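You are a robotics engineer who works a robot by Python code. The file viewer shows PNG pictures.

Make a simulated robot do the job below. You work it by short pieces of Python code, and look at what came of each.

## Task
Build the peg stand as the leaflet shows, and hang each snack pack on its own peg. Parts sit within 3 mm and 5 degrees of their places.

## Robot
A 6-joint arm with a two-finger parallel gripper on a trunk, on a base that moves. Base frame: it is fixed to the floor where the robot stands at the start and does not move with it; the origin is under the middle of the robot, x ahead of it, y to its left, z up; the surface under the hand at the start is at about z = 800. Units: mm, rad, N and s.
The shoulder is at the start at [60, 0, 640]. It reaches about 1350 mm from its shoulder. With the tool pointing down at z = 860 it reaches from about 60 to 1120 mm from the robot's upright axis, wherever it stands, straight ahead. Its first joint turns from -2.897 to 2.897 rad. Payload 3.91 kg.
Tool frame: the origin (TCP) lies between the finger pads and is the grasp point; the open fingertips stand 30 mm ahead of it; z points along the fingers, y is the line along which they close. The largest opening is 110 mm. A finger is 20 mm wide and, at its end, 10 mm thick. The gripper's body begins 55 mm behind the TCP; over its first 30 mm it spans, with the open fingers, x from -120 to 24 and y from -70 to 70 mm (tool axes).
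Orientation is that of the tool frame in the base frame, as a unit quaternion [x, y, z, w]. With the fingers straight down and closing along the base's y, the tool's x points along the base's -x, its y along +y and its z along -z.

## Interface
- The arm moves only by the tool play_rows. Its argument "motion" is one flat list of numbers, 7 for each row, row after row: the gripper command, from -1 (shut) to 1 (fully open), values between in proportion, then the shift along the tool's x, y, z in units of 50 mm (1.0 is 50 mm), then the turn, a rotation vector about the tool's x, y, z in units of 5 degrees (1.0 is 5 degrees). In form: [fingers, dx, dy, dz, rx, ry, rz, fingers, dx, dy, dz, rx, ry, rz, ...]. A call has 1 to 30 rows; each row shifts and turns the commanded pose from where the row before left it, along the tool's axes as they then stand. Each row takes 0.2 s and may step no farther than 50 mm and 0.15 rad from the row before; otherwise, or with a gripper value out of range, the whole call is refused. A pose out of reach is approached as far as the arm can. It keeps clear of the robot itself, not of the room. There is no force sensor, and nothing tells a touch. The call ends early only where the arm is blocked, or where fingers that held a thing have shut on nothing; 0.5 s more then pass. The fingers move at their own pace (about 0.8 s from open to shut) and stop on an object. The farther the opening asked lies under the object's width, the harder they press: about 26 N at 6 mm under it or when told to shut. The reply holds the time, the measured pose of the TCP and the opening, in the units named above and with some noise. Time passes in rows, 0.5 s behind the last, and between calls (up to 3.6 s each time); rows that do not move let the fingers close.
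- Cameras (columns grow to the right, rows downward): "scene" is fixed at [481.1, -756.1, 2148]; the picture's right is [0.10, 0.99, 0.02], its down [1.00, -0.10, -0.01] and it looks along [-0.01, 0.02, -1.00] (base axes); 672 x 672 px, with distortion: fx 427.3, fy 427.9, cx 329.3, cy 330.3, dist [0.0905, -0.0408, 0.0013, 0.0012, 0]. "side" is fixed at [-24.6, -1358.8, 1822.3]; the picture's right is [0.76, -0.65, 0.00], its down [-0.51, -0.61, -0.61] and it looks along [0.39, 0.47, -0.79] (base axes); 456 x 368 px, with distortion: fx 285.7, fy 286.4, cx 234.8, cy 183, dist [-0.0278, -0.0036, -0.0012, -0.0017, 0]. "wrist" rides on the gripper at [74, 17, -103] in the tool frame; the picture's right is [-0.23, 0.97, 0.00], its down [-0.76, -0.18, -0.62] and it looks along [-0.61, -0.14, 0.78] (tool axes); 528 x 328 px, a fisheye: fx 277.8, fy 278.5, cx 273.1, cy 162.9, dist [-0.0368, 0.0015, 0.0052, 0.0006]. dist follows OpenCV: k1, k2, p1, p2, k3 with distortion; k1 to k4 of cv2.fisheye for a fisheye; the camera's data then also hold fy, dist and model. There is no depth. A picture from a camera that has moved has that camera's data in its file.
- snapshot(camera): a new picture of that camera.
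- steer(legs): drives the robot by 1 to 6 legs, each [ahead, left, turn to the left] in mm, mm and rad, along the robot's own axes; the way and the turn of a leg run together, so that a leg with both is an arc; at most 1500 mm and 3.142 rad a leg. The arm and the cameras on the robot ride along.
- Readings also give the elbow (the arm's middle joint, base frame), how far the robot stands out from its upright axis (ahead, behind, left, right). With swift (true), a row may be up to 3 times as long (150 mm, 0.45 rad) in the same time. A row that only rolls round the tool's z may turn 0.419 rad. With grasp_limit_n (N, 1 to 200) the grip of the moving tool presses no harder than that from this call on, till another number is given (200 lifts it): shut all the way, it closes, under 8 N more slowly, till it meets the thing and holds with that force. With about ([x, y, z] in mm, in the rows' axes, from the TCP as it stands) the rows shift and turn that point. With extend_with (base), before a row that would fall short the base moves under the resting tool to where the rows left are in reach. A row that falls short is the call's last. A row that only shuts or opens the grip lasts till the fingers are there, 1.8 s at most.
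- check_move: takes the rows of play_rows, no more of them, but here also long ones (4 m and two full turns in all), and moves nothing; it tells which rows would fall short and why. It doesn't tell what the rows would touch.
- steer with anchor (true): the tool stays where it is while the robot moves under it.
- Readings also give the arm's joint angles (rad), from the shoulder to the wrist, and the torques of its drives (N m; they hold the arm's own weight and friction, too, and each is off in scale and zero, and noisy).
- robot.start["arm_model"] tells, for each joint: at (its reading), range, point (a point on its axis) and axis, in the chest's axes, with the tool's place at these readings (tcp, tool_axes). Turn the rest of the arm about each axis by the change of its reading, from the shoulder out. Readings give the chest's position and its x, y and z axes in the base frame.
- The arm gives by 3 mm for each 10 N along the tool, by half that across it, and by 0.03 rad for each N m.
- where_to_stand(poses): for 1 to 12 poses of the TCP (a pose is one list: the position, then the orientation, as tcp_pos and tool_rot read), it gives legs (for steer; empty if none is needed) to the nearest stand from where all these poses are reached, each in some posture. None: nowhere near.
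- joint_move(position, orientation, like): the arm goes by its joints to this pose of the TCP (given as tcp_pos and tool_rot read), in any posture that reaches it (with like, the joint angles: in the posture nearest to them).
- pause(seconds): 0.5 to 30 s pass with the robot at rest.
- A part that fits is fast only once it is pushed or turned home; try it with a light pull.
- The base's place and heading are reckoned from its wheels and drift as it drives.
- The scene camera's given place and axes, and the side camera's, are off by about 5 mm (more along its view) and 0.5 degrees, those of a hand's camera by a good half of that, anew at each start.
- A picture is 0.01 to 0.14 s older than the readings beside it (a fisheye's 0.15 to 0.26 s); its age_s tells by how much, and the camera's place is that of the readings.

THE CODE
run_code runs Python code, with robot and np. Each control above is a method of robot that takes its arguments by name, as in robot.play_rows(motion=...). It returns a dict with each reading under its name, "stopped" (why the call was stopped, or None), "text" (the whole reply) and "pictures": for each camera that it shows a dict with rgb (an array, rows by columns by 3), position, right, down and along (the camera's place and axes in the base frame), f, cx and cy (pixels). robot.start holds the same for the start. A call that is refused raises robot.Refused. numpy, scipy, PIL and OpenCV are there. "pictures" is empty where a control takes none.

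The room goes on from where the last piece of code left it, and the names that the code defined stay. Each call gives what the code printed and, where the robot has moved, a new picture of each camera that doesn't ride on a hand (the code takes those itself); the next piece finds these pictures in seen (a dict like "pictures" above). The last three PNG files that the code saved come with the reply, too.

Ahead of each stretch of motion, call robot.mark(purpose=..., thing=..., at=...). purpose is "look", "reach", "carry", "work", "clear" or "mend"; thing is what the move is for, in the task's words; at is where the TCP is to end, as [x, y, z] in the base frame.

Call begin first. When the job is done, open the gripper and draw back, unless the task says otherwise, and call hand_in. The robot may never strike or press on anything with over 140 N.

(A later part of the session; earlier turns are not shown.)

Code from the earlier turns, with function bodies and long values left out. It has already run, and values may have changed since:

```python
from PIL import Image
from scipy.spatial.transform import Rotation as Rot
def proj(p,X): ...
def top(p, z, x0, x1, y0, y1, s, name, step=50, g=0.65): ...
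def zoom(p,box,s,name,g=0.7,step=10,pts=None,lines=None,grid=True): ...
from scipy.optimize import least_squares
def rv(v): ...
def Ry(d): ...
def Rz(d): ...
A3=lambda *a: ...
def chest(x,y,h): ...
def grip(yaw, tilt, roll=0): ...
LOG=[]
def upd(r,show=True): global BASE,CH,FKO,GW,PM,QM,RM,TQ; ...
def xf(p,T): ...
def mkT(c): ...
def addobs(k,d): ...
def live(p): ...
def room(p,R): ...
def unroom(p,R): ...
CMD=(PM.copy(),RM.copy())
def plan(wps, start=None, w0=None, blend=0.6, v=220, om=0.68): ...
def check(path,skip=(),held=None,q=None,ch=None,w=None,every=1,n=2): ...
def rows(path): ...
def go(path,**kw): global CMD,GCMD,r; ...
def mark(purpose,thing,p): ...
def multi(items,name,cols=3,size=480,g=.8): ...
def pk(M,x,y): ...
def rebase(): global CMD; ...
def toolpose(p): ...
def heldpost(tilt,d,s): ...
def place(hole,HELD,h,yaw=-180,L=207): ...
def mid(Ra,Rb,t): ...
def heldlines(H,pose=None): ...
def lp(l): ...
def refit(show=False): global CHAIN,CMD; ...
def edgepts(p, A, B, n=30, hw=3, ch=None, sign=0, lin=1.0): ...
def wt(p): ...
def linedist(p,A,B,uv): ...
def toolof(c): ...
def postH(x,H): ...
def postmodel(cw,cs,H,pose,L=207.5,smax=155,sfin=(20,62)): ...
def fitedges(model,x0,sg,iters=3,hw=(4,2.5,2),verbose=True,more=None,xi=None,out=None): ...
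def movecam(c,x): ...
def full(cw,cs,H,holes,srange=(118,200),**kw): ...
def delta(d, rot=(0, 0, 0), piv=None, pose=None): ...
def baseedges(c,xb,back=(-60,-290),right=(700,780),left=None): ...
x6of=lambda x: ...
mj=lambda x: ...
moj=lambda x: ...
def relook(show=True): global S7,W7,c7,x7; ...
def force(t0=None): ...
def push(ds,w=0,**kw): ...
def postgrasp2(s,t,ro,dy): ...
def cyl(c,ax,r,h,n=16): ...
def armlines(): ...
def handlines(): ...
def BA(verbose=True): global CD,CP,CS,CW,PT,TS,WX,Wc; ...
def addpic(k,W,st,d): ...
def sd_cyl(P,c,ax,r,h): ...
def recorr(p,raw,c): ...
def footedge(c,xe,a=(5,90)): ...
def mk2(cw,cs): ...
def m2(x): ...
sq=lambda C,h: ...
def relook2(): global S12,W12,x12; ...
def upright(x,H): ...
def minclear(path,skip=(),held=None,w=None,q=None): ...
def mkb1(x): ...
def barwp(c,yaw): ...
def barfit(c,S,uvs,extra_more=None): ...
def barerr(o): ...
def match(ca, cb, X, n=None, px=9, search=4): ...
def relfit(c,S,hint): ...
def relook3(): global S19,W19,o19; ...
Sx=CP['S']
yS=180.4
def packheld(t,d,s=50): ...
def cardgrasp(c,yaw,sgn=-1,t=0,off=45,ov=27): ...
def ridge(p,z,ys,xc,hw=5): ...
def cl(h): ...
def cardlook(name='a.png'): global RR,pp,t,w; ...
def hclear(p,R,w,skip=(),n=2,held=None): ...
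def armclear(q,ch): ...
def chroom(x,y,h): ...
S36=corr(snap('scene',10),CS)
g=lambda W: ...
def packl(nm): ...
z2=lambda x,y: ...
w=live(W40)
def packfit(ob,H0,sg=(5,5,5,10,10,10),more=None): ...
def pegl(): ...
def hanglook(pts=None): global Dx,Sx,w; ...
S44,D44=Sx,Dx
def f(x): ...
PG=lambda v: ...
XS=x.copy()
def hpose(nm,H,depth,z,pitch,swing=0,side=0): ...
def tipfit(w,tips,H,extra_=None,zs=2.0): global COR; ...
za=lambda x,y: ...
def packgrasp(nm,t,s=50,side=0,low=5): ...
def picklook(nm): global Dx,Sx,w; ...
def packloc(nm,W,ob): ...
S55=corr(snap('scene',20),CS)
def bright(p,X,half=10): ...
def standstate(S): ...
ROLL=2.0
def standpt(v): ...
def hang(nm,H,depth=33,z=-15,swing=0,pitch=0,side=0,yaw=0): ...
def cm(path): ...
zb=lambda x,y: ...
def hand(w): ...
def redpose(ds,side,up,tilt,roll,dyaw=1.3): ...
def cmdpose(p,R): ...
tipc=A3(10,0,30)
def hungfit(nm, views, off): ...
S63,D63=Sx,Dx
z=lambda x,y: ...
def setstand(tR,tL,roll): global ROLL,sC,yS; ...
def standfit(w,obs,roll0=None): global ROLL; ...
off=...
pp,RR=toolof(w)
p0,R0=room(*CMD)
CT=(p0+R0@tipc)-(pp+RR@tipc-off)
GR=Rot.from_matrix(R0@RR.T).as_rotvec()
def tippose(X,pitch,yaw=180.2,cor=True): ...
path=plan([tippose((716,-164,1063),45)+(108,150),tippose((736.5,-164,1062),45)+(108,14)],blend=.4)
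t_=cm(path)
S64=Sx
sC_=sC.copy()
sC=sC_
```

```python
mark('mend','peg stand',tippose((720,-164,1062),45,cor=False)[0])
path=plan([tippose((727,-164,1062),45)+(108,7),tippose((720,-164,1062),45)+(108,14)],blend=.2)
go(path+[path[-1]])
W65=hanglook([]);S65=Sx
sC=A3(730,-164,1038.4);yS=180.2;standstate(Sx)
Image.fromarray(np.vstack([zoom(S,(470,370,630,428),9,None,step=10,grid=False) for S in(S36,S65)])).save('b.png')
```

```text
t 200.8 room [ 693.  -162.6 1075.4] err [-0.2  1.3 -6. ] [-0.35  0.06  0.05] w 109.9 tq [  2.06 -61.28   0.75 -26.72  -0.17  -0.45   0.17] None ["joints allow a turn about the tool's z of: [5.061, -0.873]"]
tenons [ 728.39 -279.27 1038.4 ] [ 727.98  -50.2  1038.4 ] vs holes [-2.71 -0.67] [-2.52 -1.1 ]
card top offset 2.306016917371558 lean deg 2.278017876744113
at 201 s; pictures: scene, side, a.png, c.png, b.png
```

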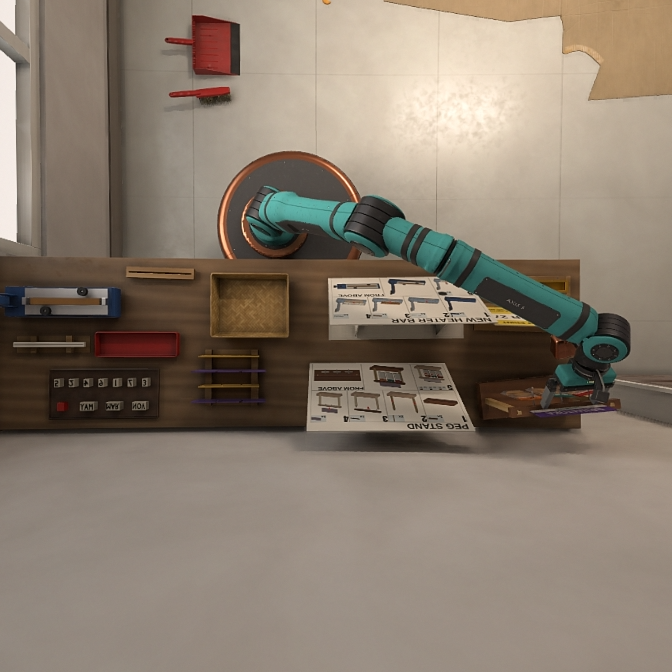

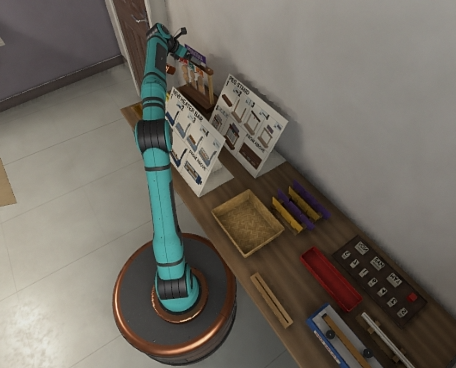

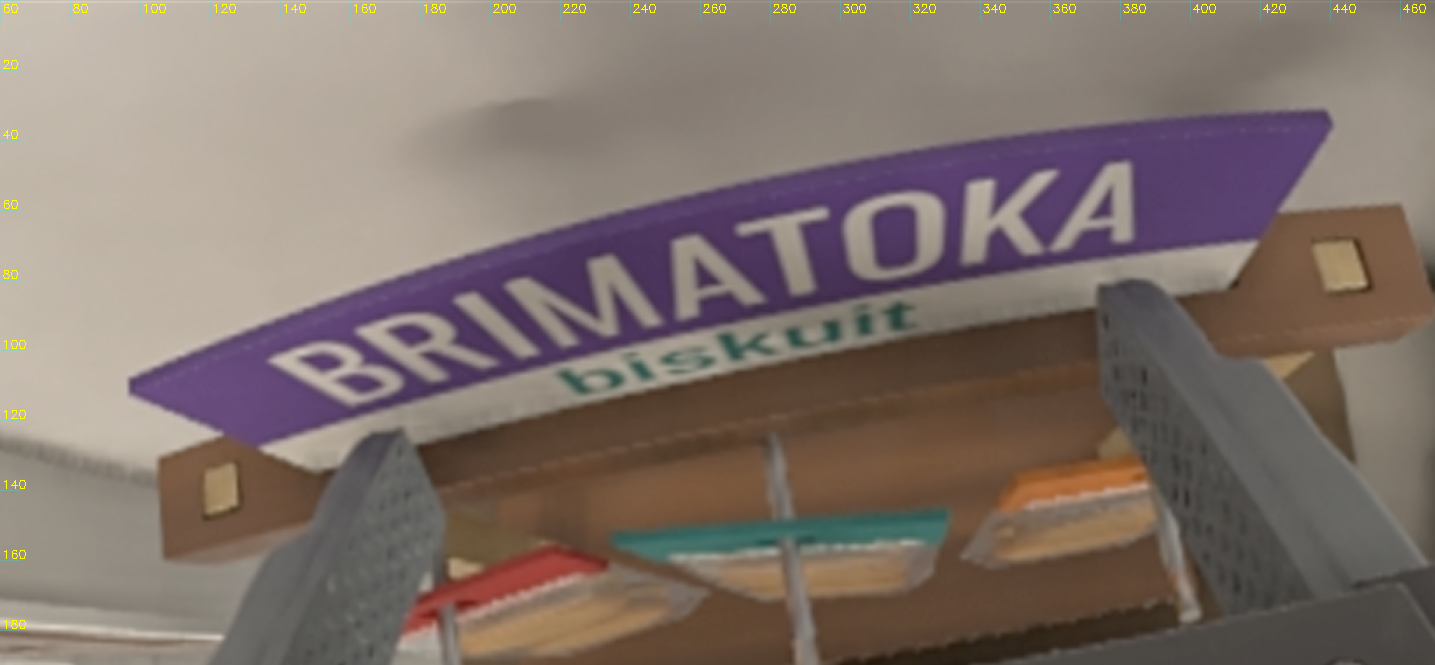

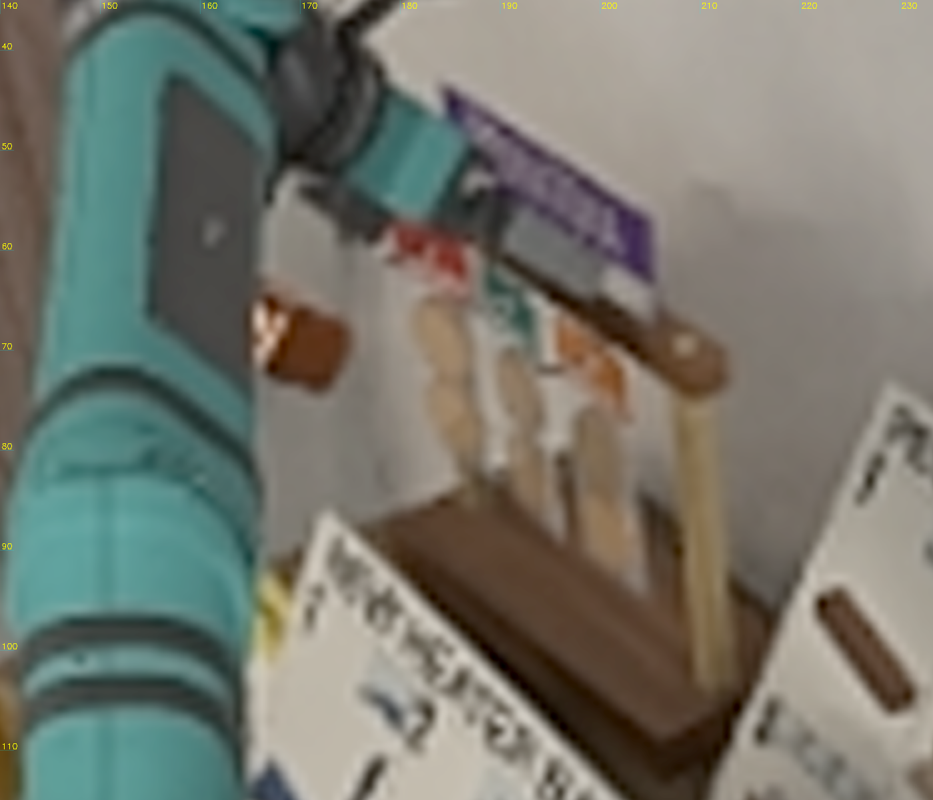

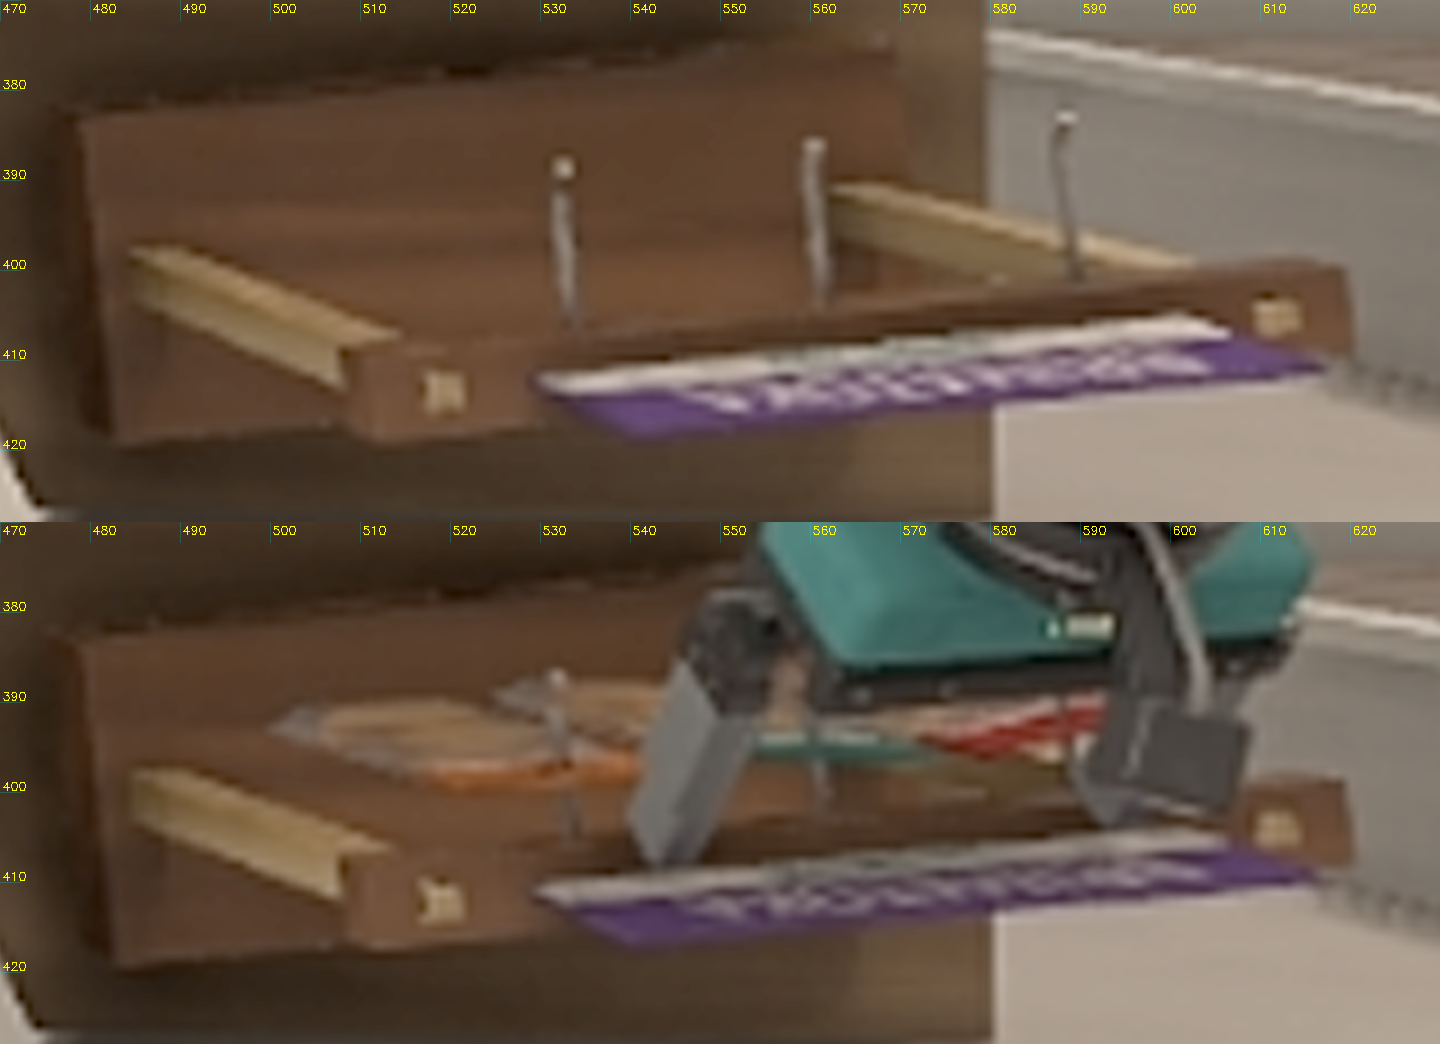

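```python
def prof(S,A,B,n,hw=9,dirv=A3(1,0,0),ch=1):
    from scipy.ndimage import map_coordinates
    s=np.arange(-hw,hw+.01,.1);X=np.linspace(A,B,n)[:,None]+s[None,:,None]*dirv
    P=proj(S,X.reshape(-1,3));im=(S['rgb'][...,ch]/255.)**1.0
    return s,map_coordinates(im,[P[:,1],P[:,0]],order=3).reshape(n,-1).mean(0)
def edge(S,A,B,sign,n=80,hw=9,ch=1):
    s,v=prof(S,A,B,n,hw,ch=ch);g=np.gradient(v)*sign;k=g.argmax();ww=np.clip(g-.35*g[k],0,None)*(abs(s-s[k])<4);return (ww*s).sum()/ww.sum()
def lean(S):
    hR=A3(731.1,-278.65,831.5)
    o=[edge(S,hR+A3(-8,8,z0),hR+A3(-8,8,z1),1) for z0,z1 in((10,70),(115,175))]+[edge(S,hR+A3(8,-8,z0),hR+A3(8,-8,z1),-1) for z0,z1 in((10,70),(115,175))]
    o+=[edge(S,A3(729.5,y0,1038.4),A3(729.3,y1,1038.4),1,ch=2) for y0,y1 in((-245,-205),(-125,-85))]
    return np.array(o)
ref=lean(S36);print(ref)
for k,S in(('1 pack',S44),('2 packs',S55),('3 packs',S63),('pushed',S64),('now',S65)): print(k,(lean(S)-ref).round(1))
M=multi([(w,za(222,488),16),(w,za(1340,265),16),(w,za(775,440),12),(w,za(1188,612),12),(w,za(135,388),12),(w,za(1325,120),12)],'a.png')
```

```text
[ 1.11  1.12  0.62  0.51  0.4  -0.84]
1 pack [0.1 0.  0.1 0.1 0.1 0.1]
2 packs [-0.9 -2.2 -0.8 -2.1 -3.4 -3. ]
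3 packs [-1.  -3.2 -1.1 -3.  -5.4 -5.5]
pushed [1.1 3.1 1.5 3.1 4.9 5.1]
now [-1.1 -2.3 -0.9 -2.5 -3.8 -3. ]
0 origin 107 123 scale 15.0
1 origin 427 60 scale 15.0
2 origin 269 114 scale 20.0
3 origin 387 163 scale 20.0
4 origin 87 99 scale 20.0
5 origin 427 22 scale 20.0
at 201 s; pictures: a.png
```

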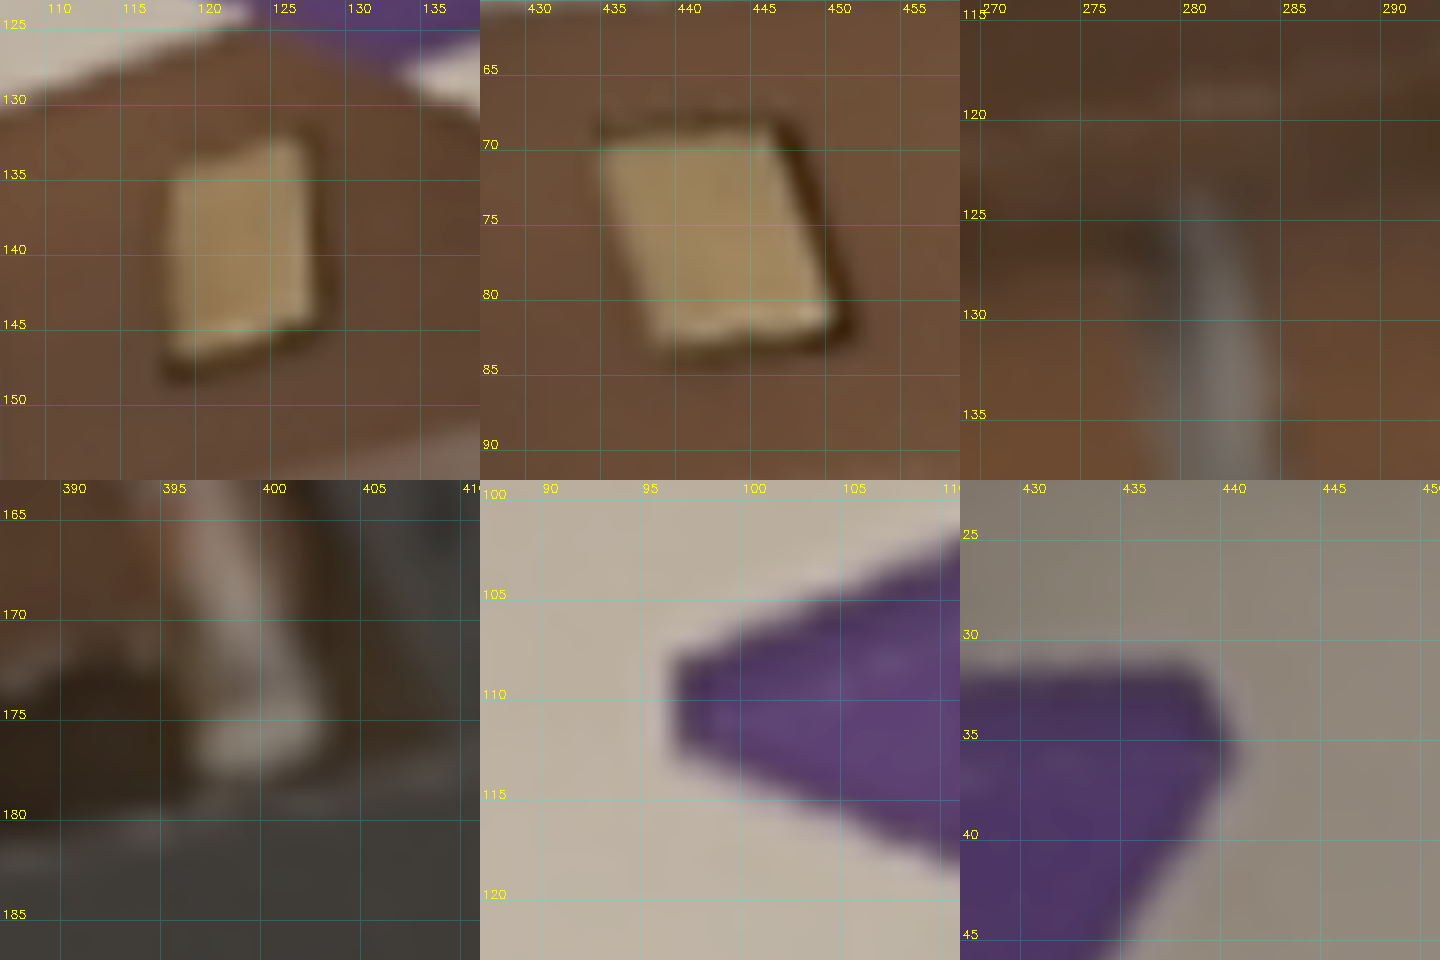

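```python
mark('mend','peg stand',tippose((740.4,-164,1062),45,cor=False)[0])
path=plan([tippose((730,-165,1062),45)+(108,16),tippose((740.4,-165,1062),45)+(108,10)],blend=.2)
TQ0=np.array(LOG[-2]['joint torques'])
go(path+[path[-1]]);print(force())
W66=hanglook([]);S66=Sx;print((lean(Sx)-ref).round(1))
def baseedge(S): return edge(S,A3(677,-280,831.5),A3(676.5,-150,831.5),1,ch=0),edge(S,A3(786,-295,831.5),A3(786,-235,831.5),-1,ch=0)
print(baseedge(S36),baseedge(S65),baseedge(S66))
Image.fromarray(np.vstack([zoom(S,(470,370,630,428),9,None,step=10,grid=False) for S in(S64,S66)])).save('b.png')
```

```text
t 203.1 room [ 712.  -162.8 1075.4] err [-1.6  2.  -6. ] [-0.29  0.31  0.21] w 109.9 tq [  2.38 -62.28   0.8  -27.08  -0.18  -0.53   0.14] None ["joints allow a turn about the tool's z of: [5.061, -0.873]"]
[-0.53 -0.39  0.11]
[1.6 5.3 1.8 5.2 7.4 8.4]
(np.float64(0.4473744733421718), np.float64(0.6596377990323182)) (np.float64(0.20060214935045537), np.float64(0.4712606164647934)) (np.float64(0.23912390495027794), np.float64(0.4772746689026182))
at 203 s; pictures: scene, side, a.png, c.png, b.png
```

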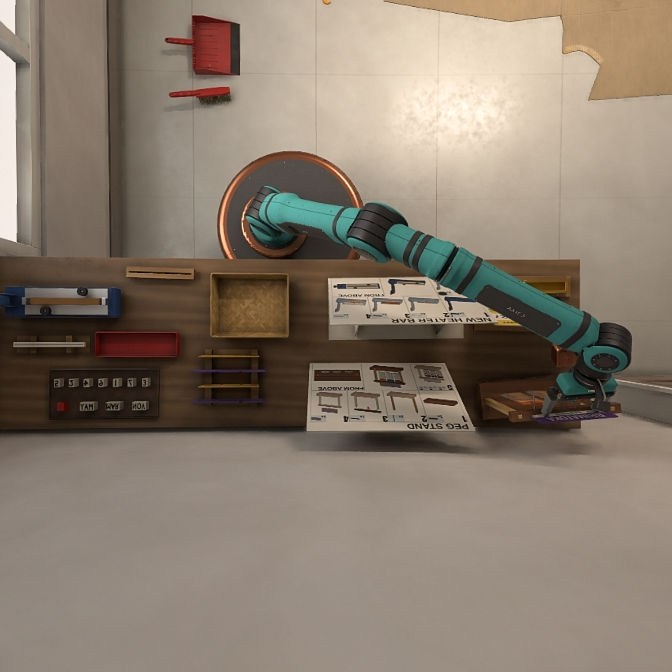

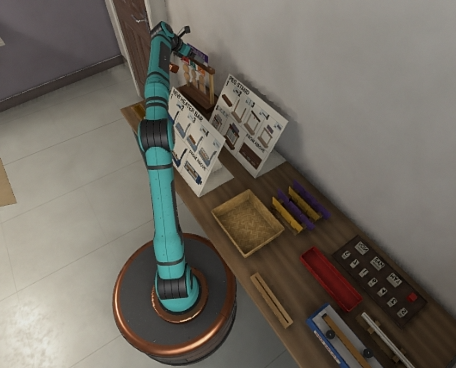

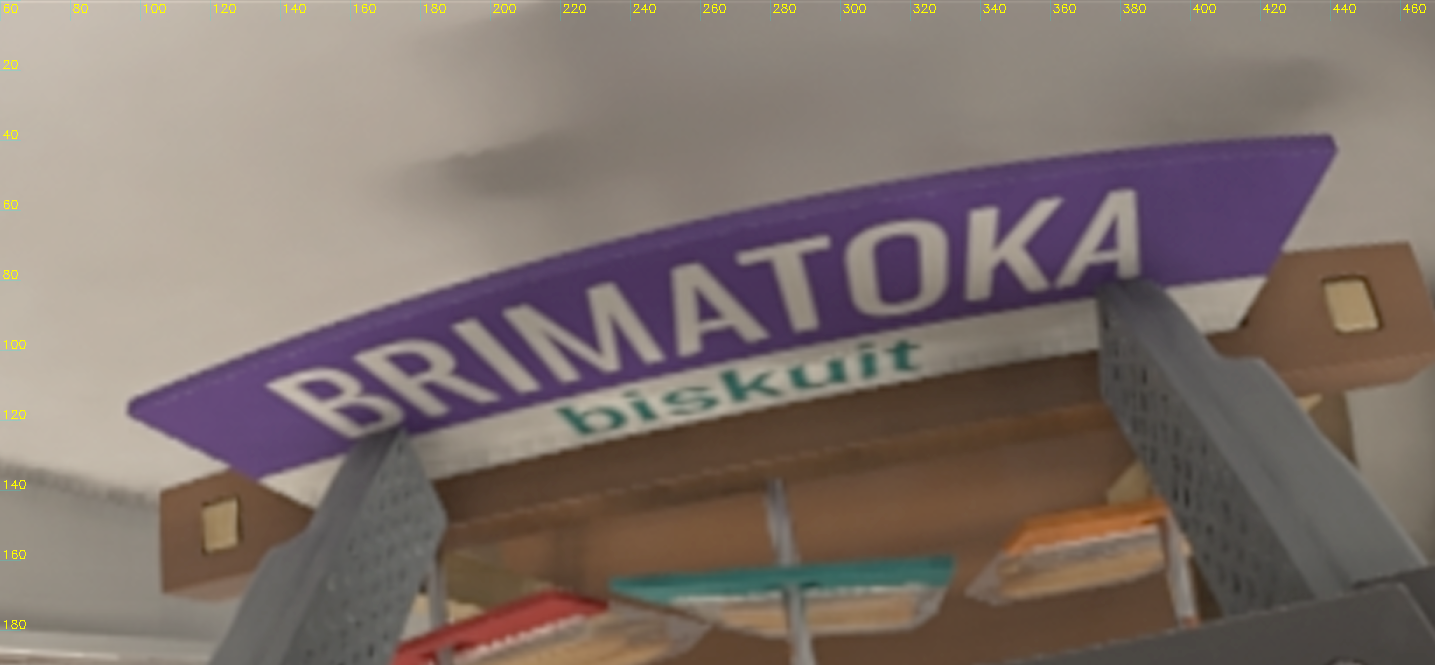

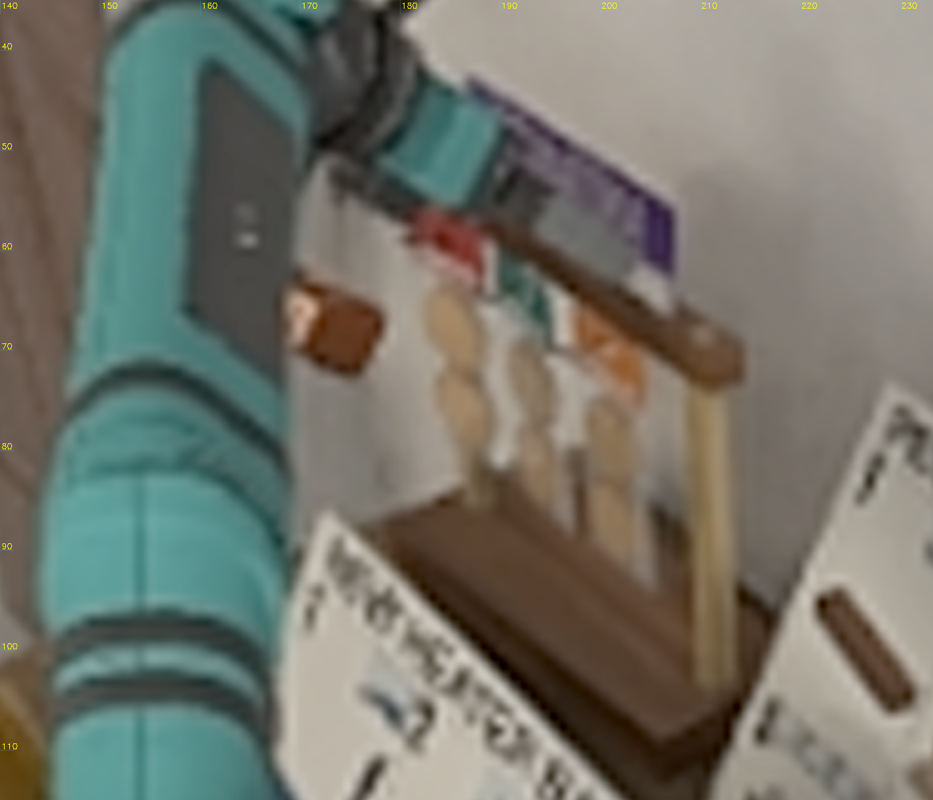

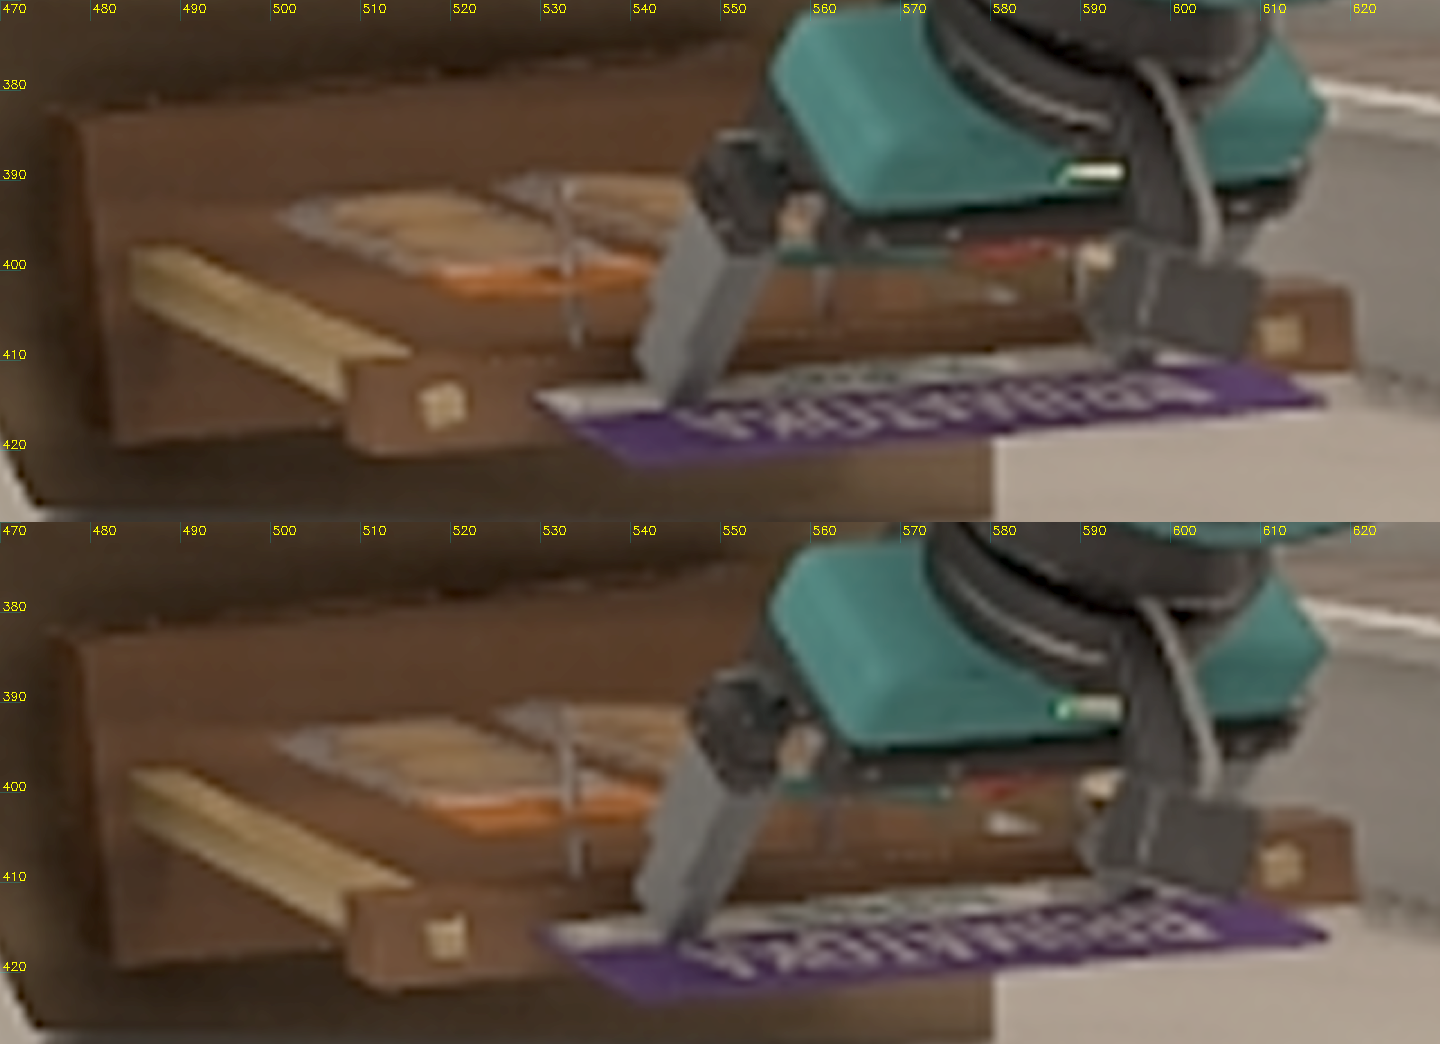

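```python
mark('mend','snack packs',tippose((684,-129.3,1027),45,cor=False)[0])
path=plan([tippose((729,-165,1062),45)+(108,6.5),tippose((724,-165,1062),45)+(108,18),tippose((684,-129.3,1056),45)+(108,90),tippose((684,-129.3,1027),45)+(108,60)],blend=.2)
t_=cm(path);assert 'would fall short' not in t_
go(path+[path[-1]])
W67=hanglook([]);S67=Sx;print((lean(Sx)-ref).round(1))
top(Sx,1034,650,760,-320,-10,4.5,'b.png',step=10)
```

```text
every row is in reach
t 207.2 room [ 655.3 -128.4 1041.8] err [-1.9  0.7 -4.5] [-0.24  0.16  0.1 ] w 109.9 tq [  1.9  -61.25   0.67 -26.81  -0.12  -0.39   0.21] None ["joints allow a turn about the tool's z of: [4.887, -0.873]"]
[-0.4 -0.4 -0.3 -0.5 -1.3 -0.6]
at 207 s; pictures: scene, side, a.png, c.png, b.png
```

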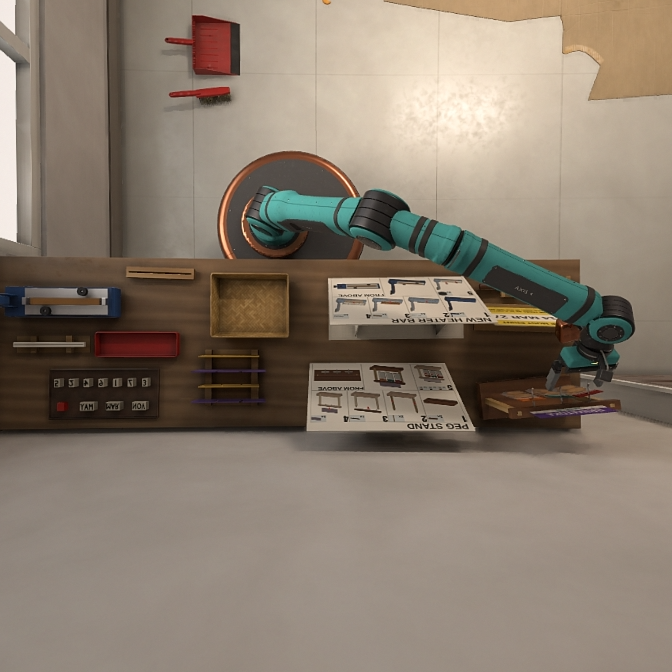

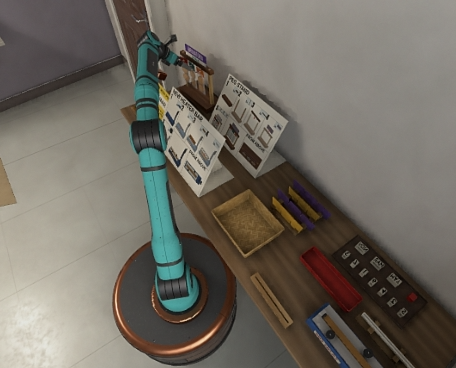

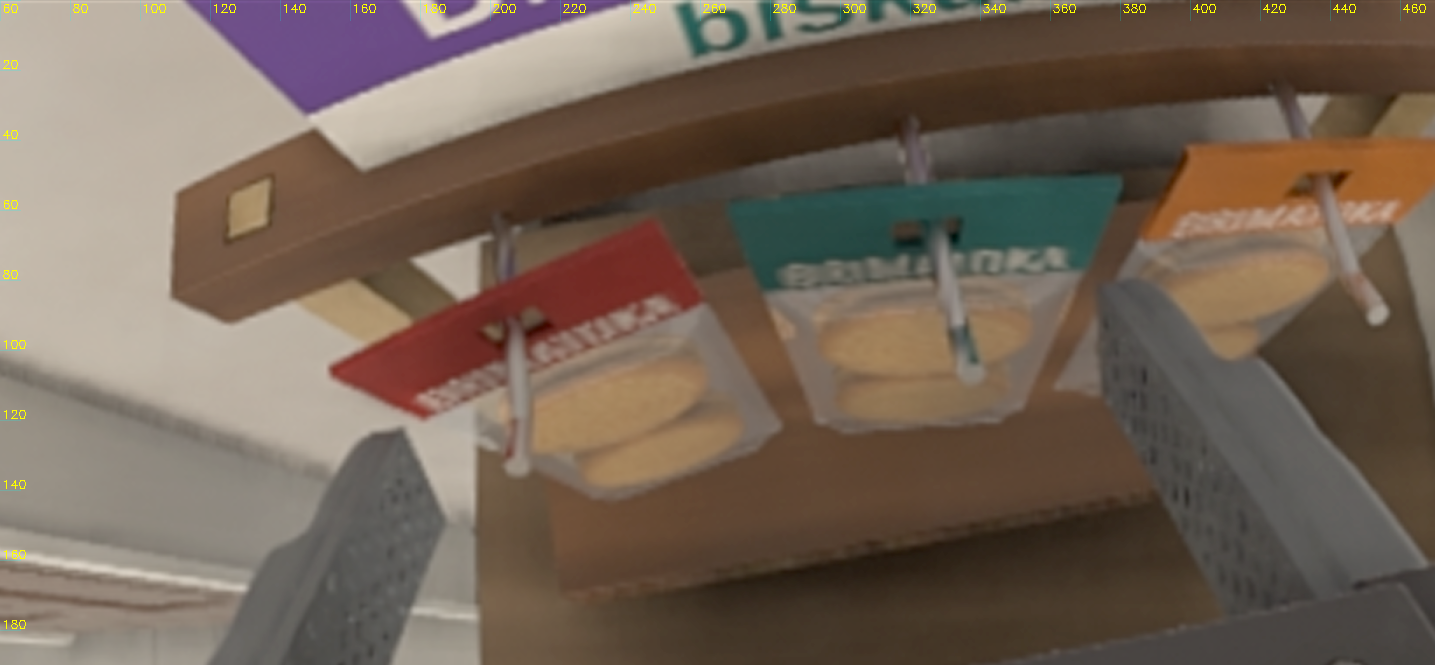

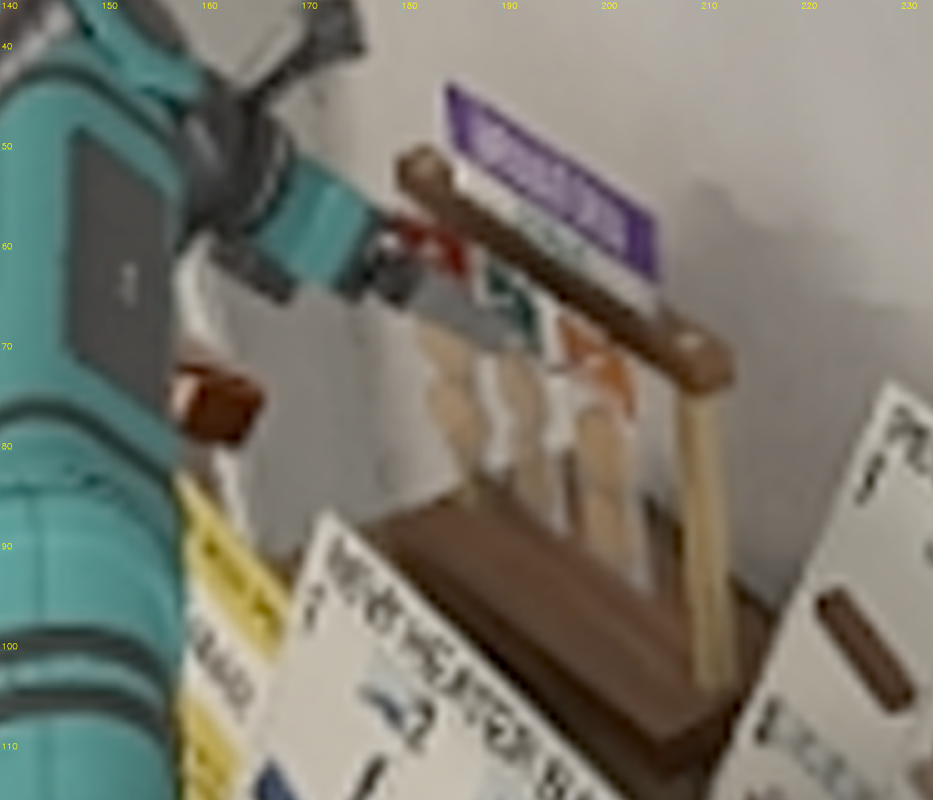

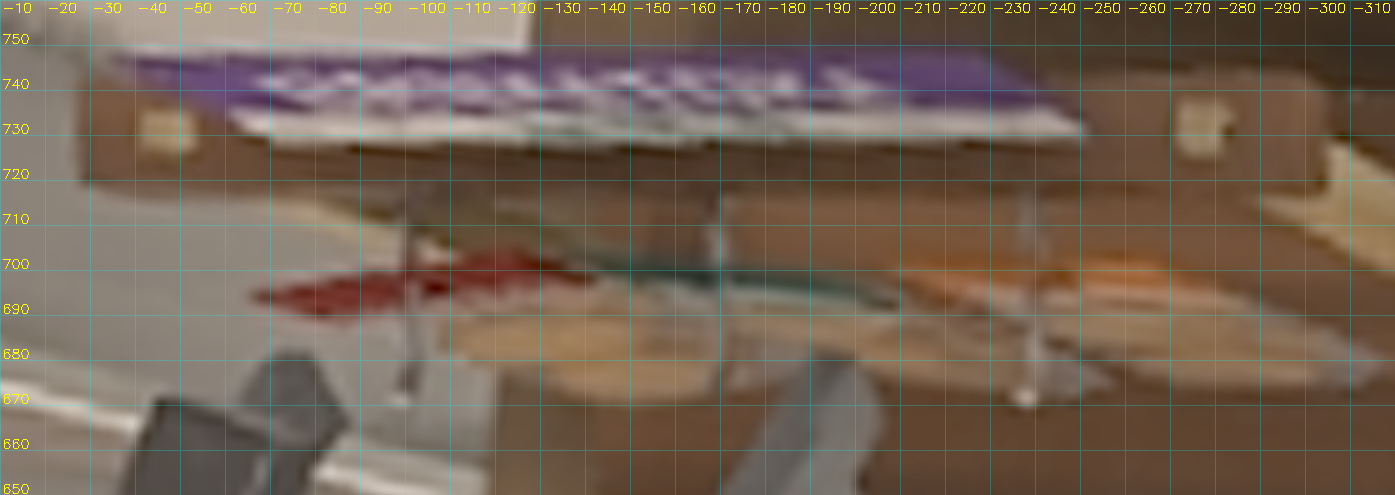

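```python
sC=A3(730.3,-164.6,1038.4);yS=180.25;ROLL=1.0;standstate(Sx)
off=standfit(w,[((0,-115,0),za(250,208)),((57.6,-70,-8.9),za(516,466)),((57.6,0,-8.9),za(971,372)),((57.6,70,-8.9),za(1378,311)),((12,-70,XS[7]),za(502,219)),((12,0,XS[7]),za(909,121)),((12,70,XS[7]),za(1282,89))])
hungfit('red',[(w,{'TL':za(329,375),'TR':za(657,222),'ML':za(419,421),'MR':za(706,301),'FR':za(781,428)})],off)
hungfit('green',[(w,{'TL':za(728,206),'TR':za(1122,181),'ML':za(763,292),'MR':za(1086,269),'FR':za(1024,409),'FL':za(815,422)})],off)
hungfit('orange',[(w,{'TL':za(1185,153),'ML':za(1146,240),'MR':za(1400,221),'FL':za(1055,388),'hTL':za(1303,174),'hTR':za(1351,171)})],off)
def tipsin(w,off):
    pp,RR=toolof(w)
    for y in(-60,60): print('fingertip in stand',Ry(-ROLL)@Rz(-yS)@(pp+RR@A3(10,y,30)-off-sC))
tipsin(w,off)
```

```text
tenons [ 730.66 -278.92 1038.4 ] [ 730.02  -50.56 1038.4 ] vs holes [-0.44 -0.32] [-0.48 -1.46]
card top offset 2.6339173054745295 lean deg 2.6019369860372508
off [-2.28  1.22 -1.49] roll 0.815700779794913 res [ 0.4 -0.1 -0.2 -0.6  0.4  0.2  0.4  1.  -0.  -0.7 -0.9  0.8 -0.1 -0.8 -0.2  0.1 -0.3 -0. ]
red depth,side,z / swing,pitch,yaw [-1.  -0.7 -0.1  0.3  0.7  9.7] sd [0.3 0.2 0.4 0.3 0.3 0.4] res [-0.6  0.2  0.4  0.2  0.4 -0.2 -0.4 -0.5  0.2  0.4]
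green depth,side,z / swing,pitch,yaw [-2.6 -0.6 -0.1 -0.1  0.7 -6.3] sd [0.2 0.2 0.4 0.2 0.2 0.4] res [-0.2  0.6  0.4  0.4 -0.5 -1.   0.4 -0.7 -0.5  0.3  0.6  0.6]
orange depth,side,z / swing,pitch,yaw [-2.3  1.2 -0.1 -0.2  1.  -1.3] sd [0.3 0.3 0.4 0.3 0.3 0.5] res [ 0.7  0.4 -1.3 -0.1  0.   0.5  0.4  0.3 -0.  -0.7  0.2 -0.3]
fingertip in stand [ 46.55 -93.44  -9.61]
fingertip in stand [46.73 26.56 -9.86]
at 207 s; pictures: none, as the robot has not moved
```

```python
p0,R0=room(*CMD)
mark('mend','snack packs',room(PM,RM)[0]+A3(14.8,.8,-1.3))
path=plan([(p0+A3(8,.8,-1.3),R0,108,25),(p0+A3(14.8,.8,-1.3),R0,108,6)],blend=.2)
go(path+[path[-1]])
W68=hanglook([]);S68=Sx;print((lean(Sx)-ref).round(1))
top(Sx,1034,650,760,-320,-10,4.5,'b.png',step=10)
```

```text
t 209.3 room [ 670.4 -126.  1039.4] err [-1.5  2.3 -5.6] [-0.35  0.32  0.06] w 109.9 tq [  2.43 -62.42   0.69 -27.19  -0.15  -0.42   0.12] None ["joints allow a turn about the tool's z of: [4.887, -0.873]"]
[-0.4 -0.4 -0.4 -0.6 -1.4 -0.7]
at 209 s; pictures: scene, side, a.png, c.png, b.png
```

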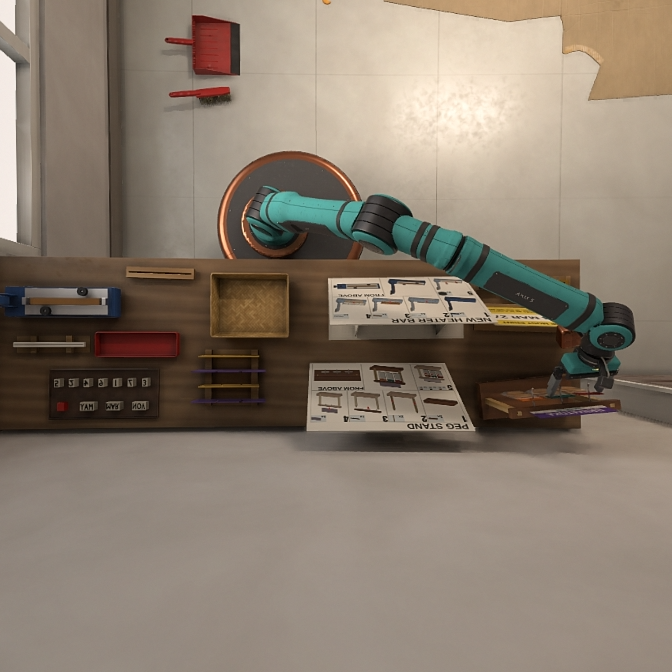

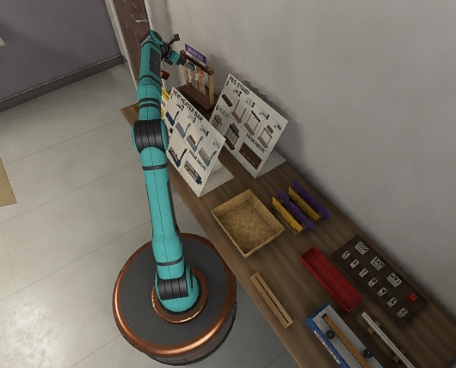

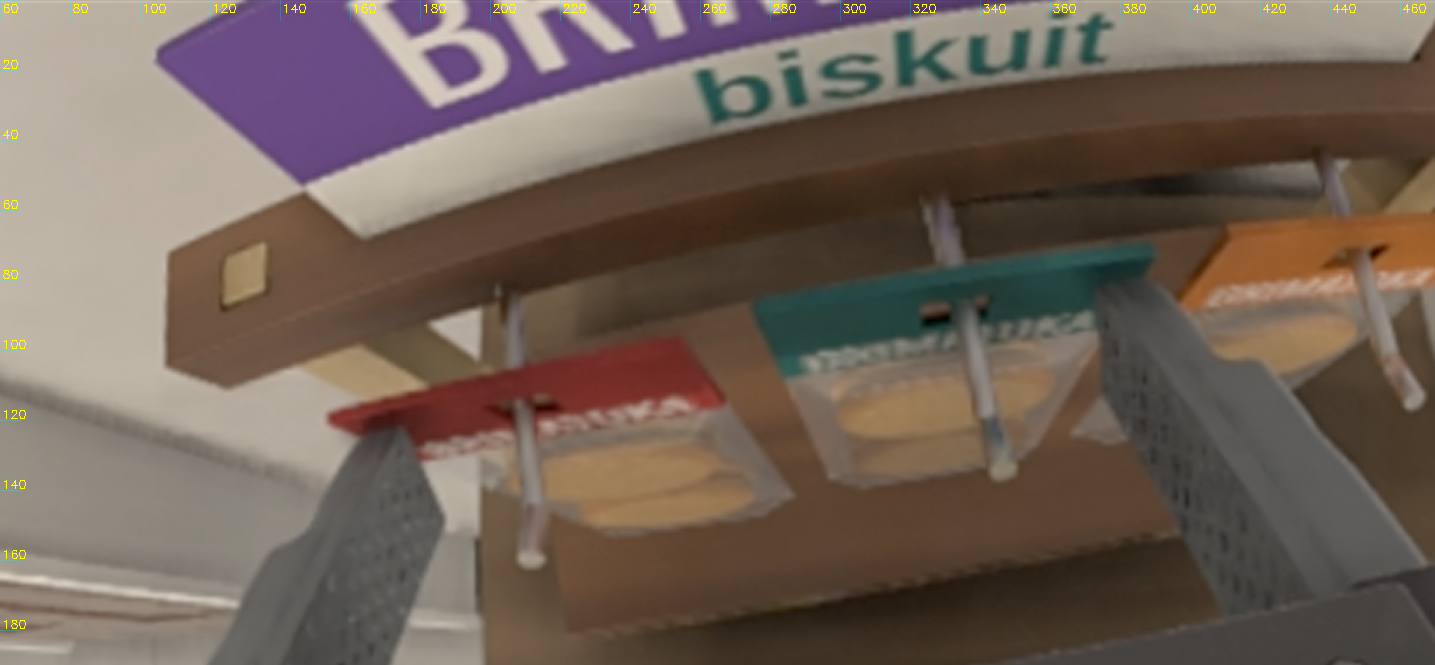

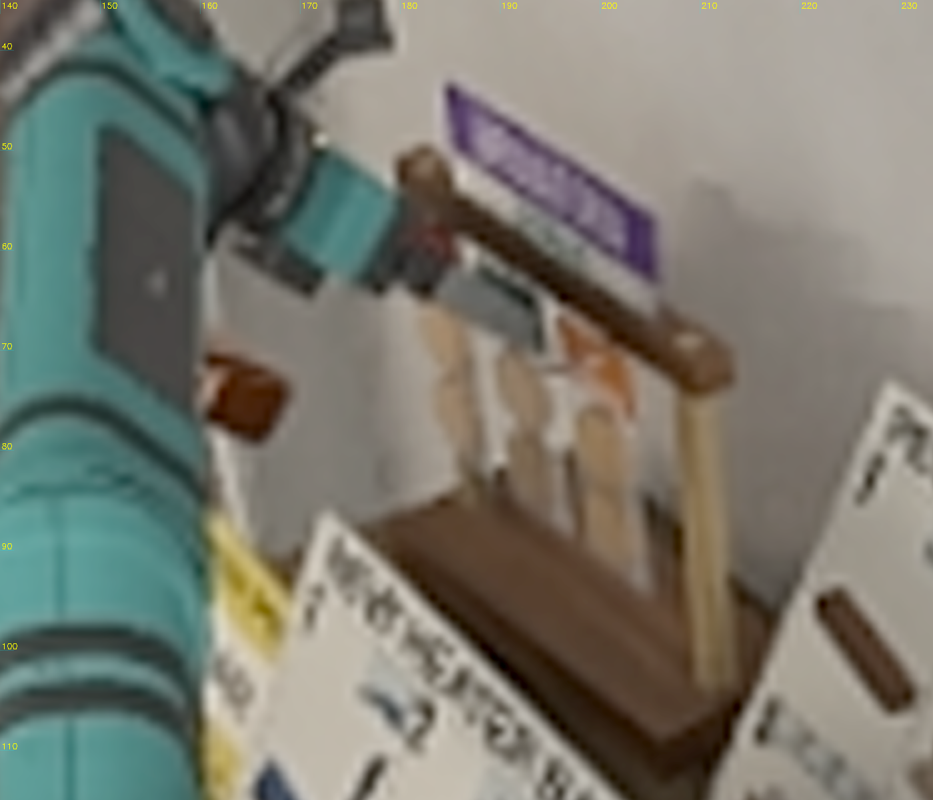

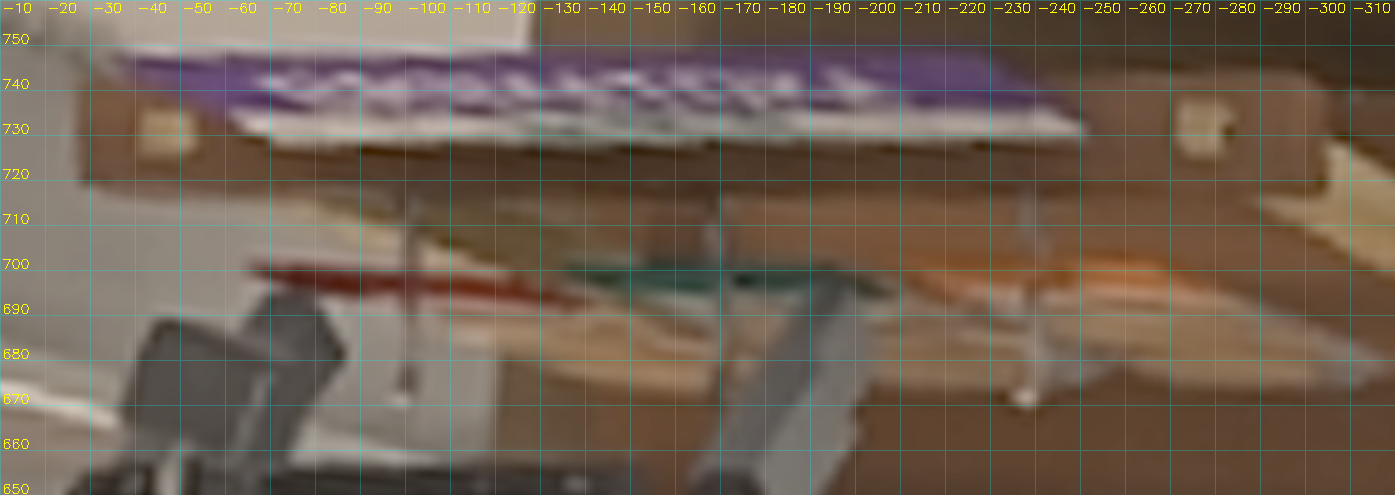

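```python
off=standfit(w,[((0,-115,0),za(245,275)),((57.6,-70,-8.9),za(531,560)),((57.6,0,-8.9),za(1003,470)),((57.6,70,-8.9),za(1414,400)),((12,-70,XS[7]),za(508,288)),((12,0,XS[7]),za(934,196)),((12,70,XS[7]),za(1322,155))])
hungfit('red',[(w,{'TL':za(328,420),'TR':za(680,342),'ML':za(422,461),'MR':za(725,404),'FR':za(795,494)})],off)
hungfit('green',[(w,{'TL':za(752,307),'TR':za(1155,250),'ML':za(784,378),'FL':za(831,480),'hTL':za(920,305),'hTR':za(992,296)})],off)
hungfit('orange',[(w,{'TL':za(1226,233),'ML':za(1184,308),'FL':za(1072,433),'hTL':za(1343,251),'hTR':za(1391,246)})],off)
tipsin(w,off)
zoom(w,(140,60,400,170),5.5,'a.png',step=20,grid=False);0
```

```text
off [-1.37  0.9  -1.28] roll 1.415440551474568 res [ 0.2 -0.3 -0.5 -0.5 -0.1  0.3  0.2  0.9  0.4 -0.   0.1 -0.3 -0.2 -0.3 -0.1  0.1 -0.3  0.2]
red depth,side,z / swing,pitch,yaw [-1.5 -1.  -0.4  0.1  0.9 -2. ] sd [0.2 0.2 0.4 0.3 0.2 0.4] res [-1.   0.4  0.6  0.1 -0.4 -0.4  0.3 -0.7  0.3  0.6]
green depth,side,z / swing,pitch,yaw [-2.4 -0.7 -0.3  0.3  0.7 -1.4] sd [0.2 0.1 0.4 0.3 0.3 0.4] res [-0.6  1.   0.7  0.6 -0.7 -0.5  0.2  0.5  0.8 -0.7 -0.4 -1. ]
orange depth,side,z / swing,pitch,yaw [-2.2  1.9 -0.2 -0.1  1.1 -2.5] sd [0.3 0.3 0.4 0.3 0.3 0.7] res [ 1.1  0.1 -2.8  0.   0.9  0.4  0.4 -0.8  0.7  0.3]
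fingertip in stand [ 31.45 -94.56 -11.67]
fingertip in stand [ 31.51  25.44 -11.76]
at 209 s; pictures: a.png
```

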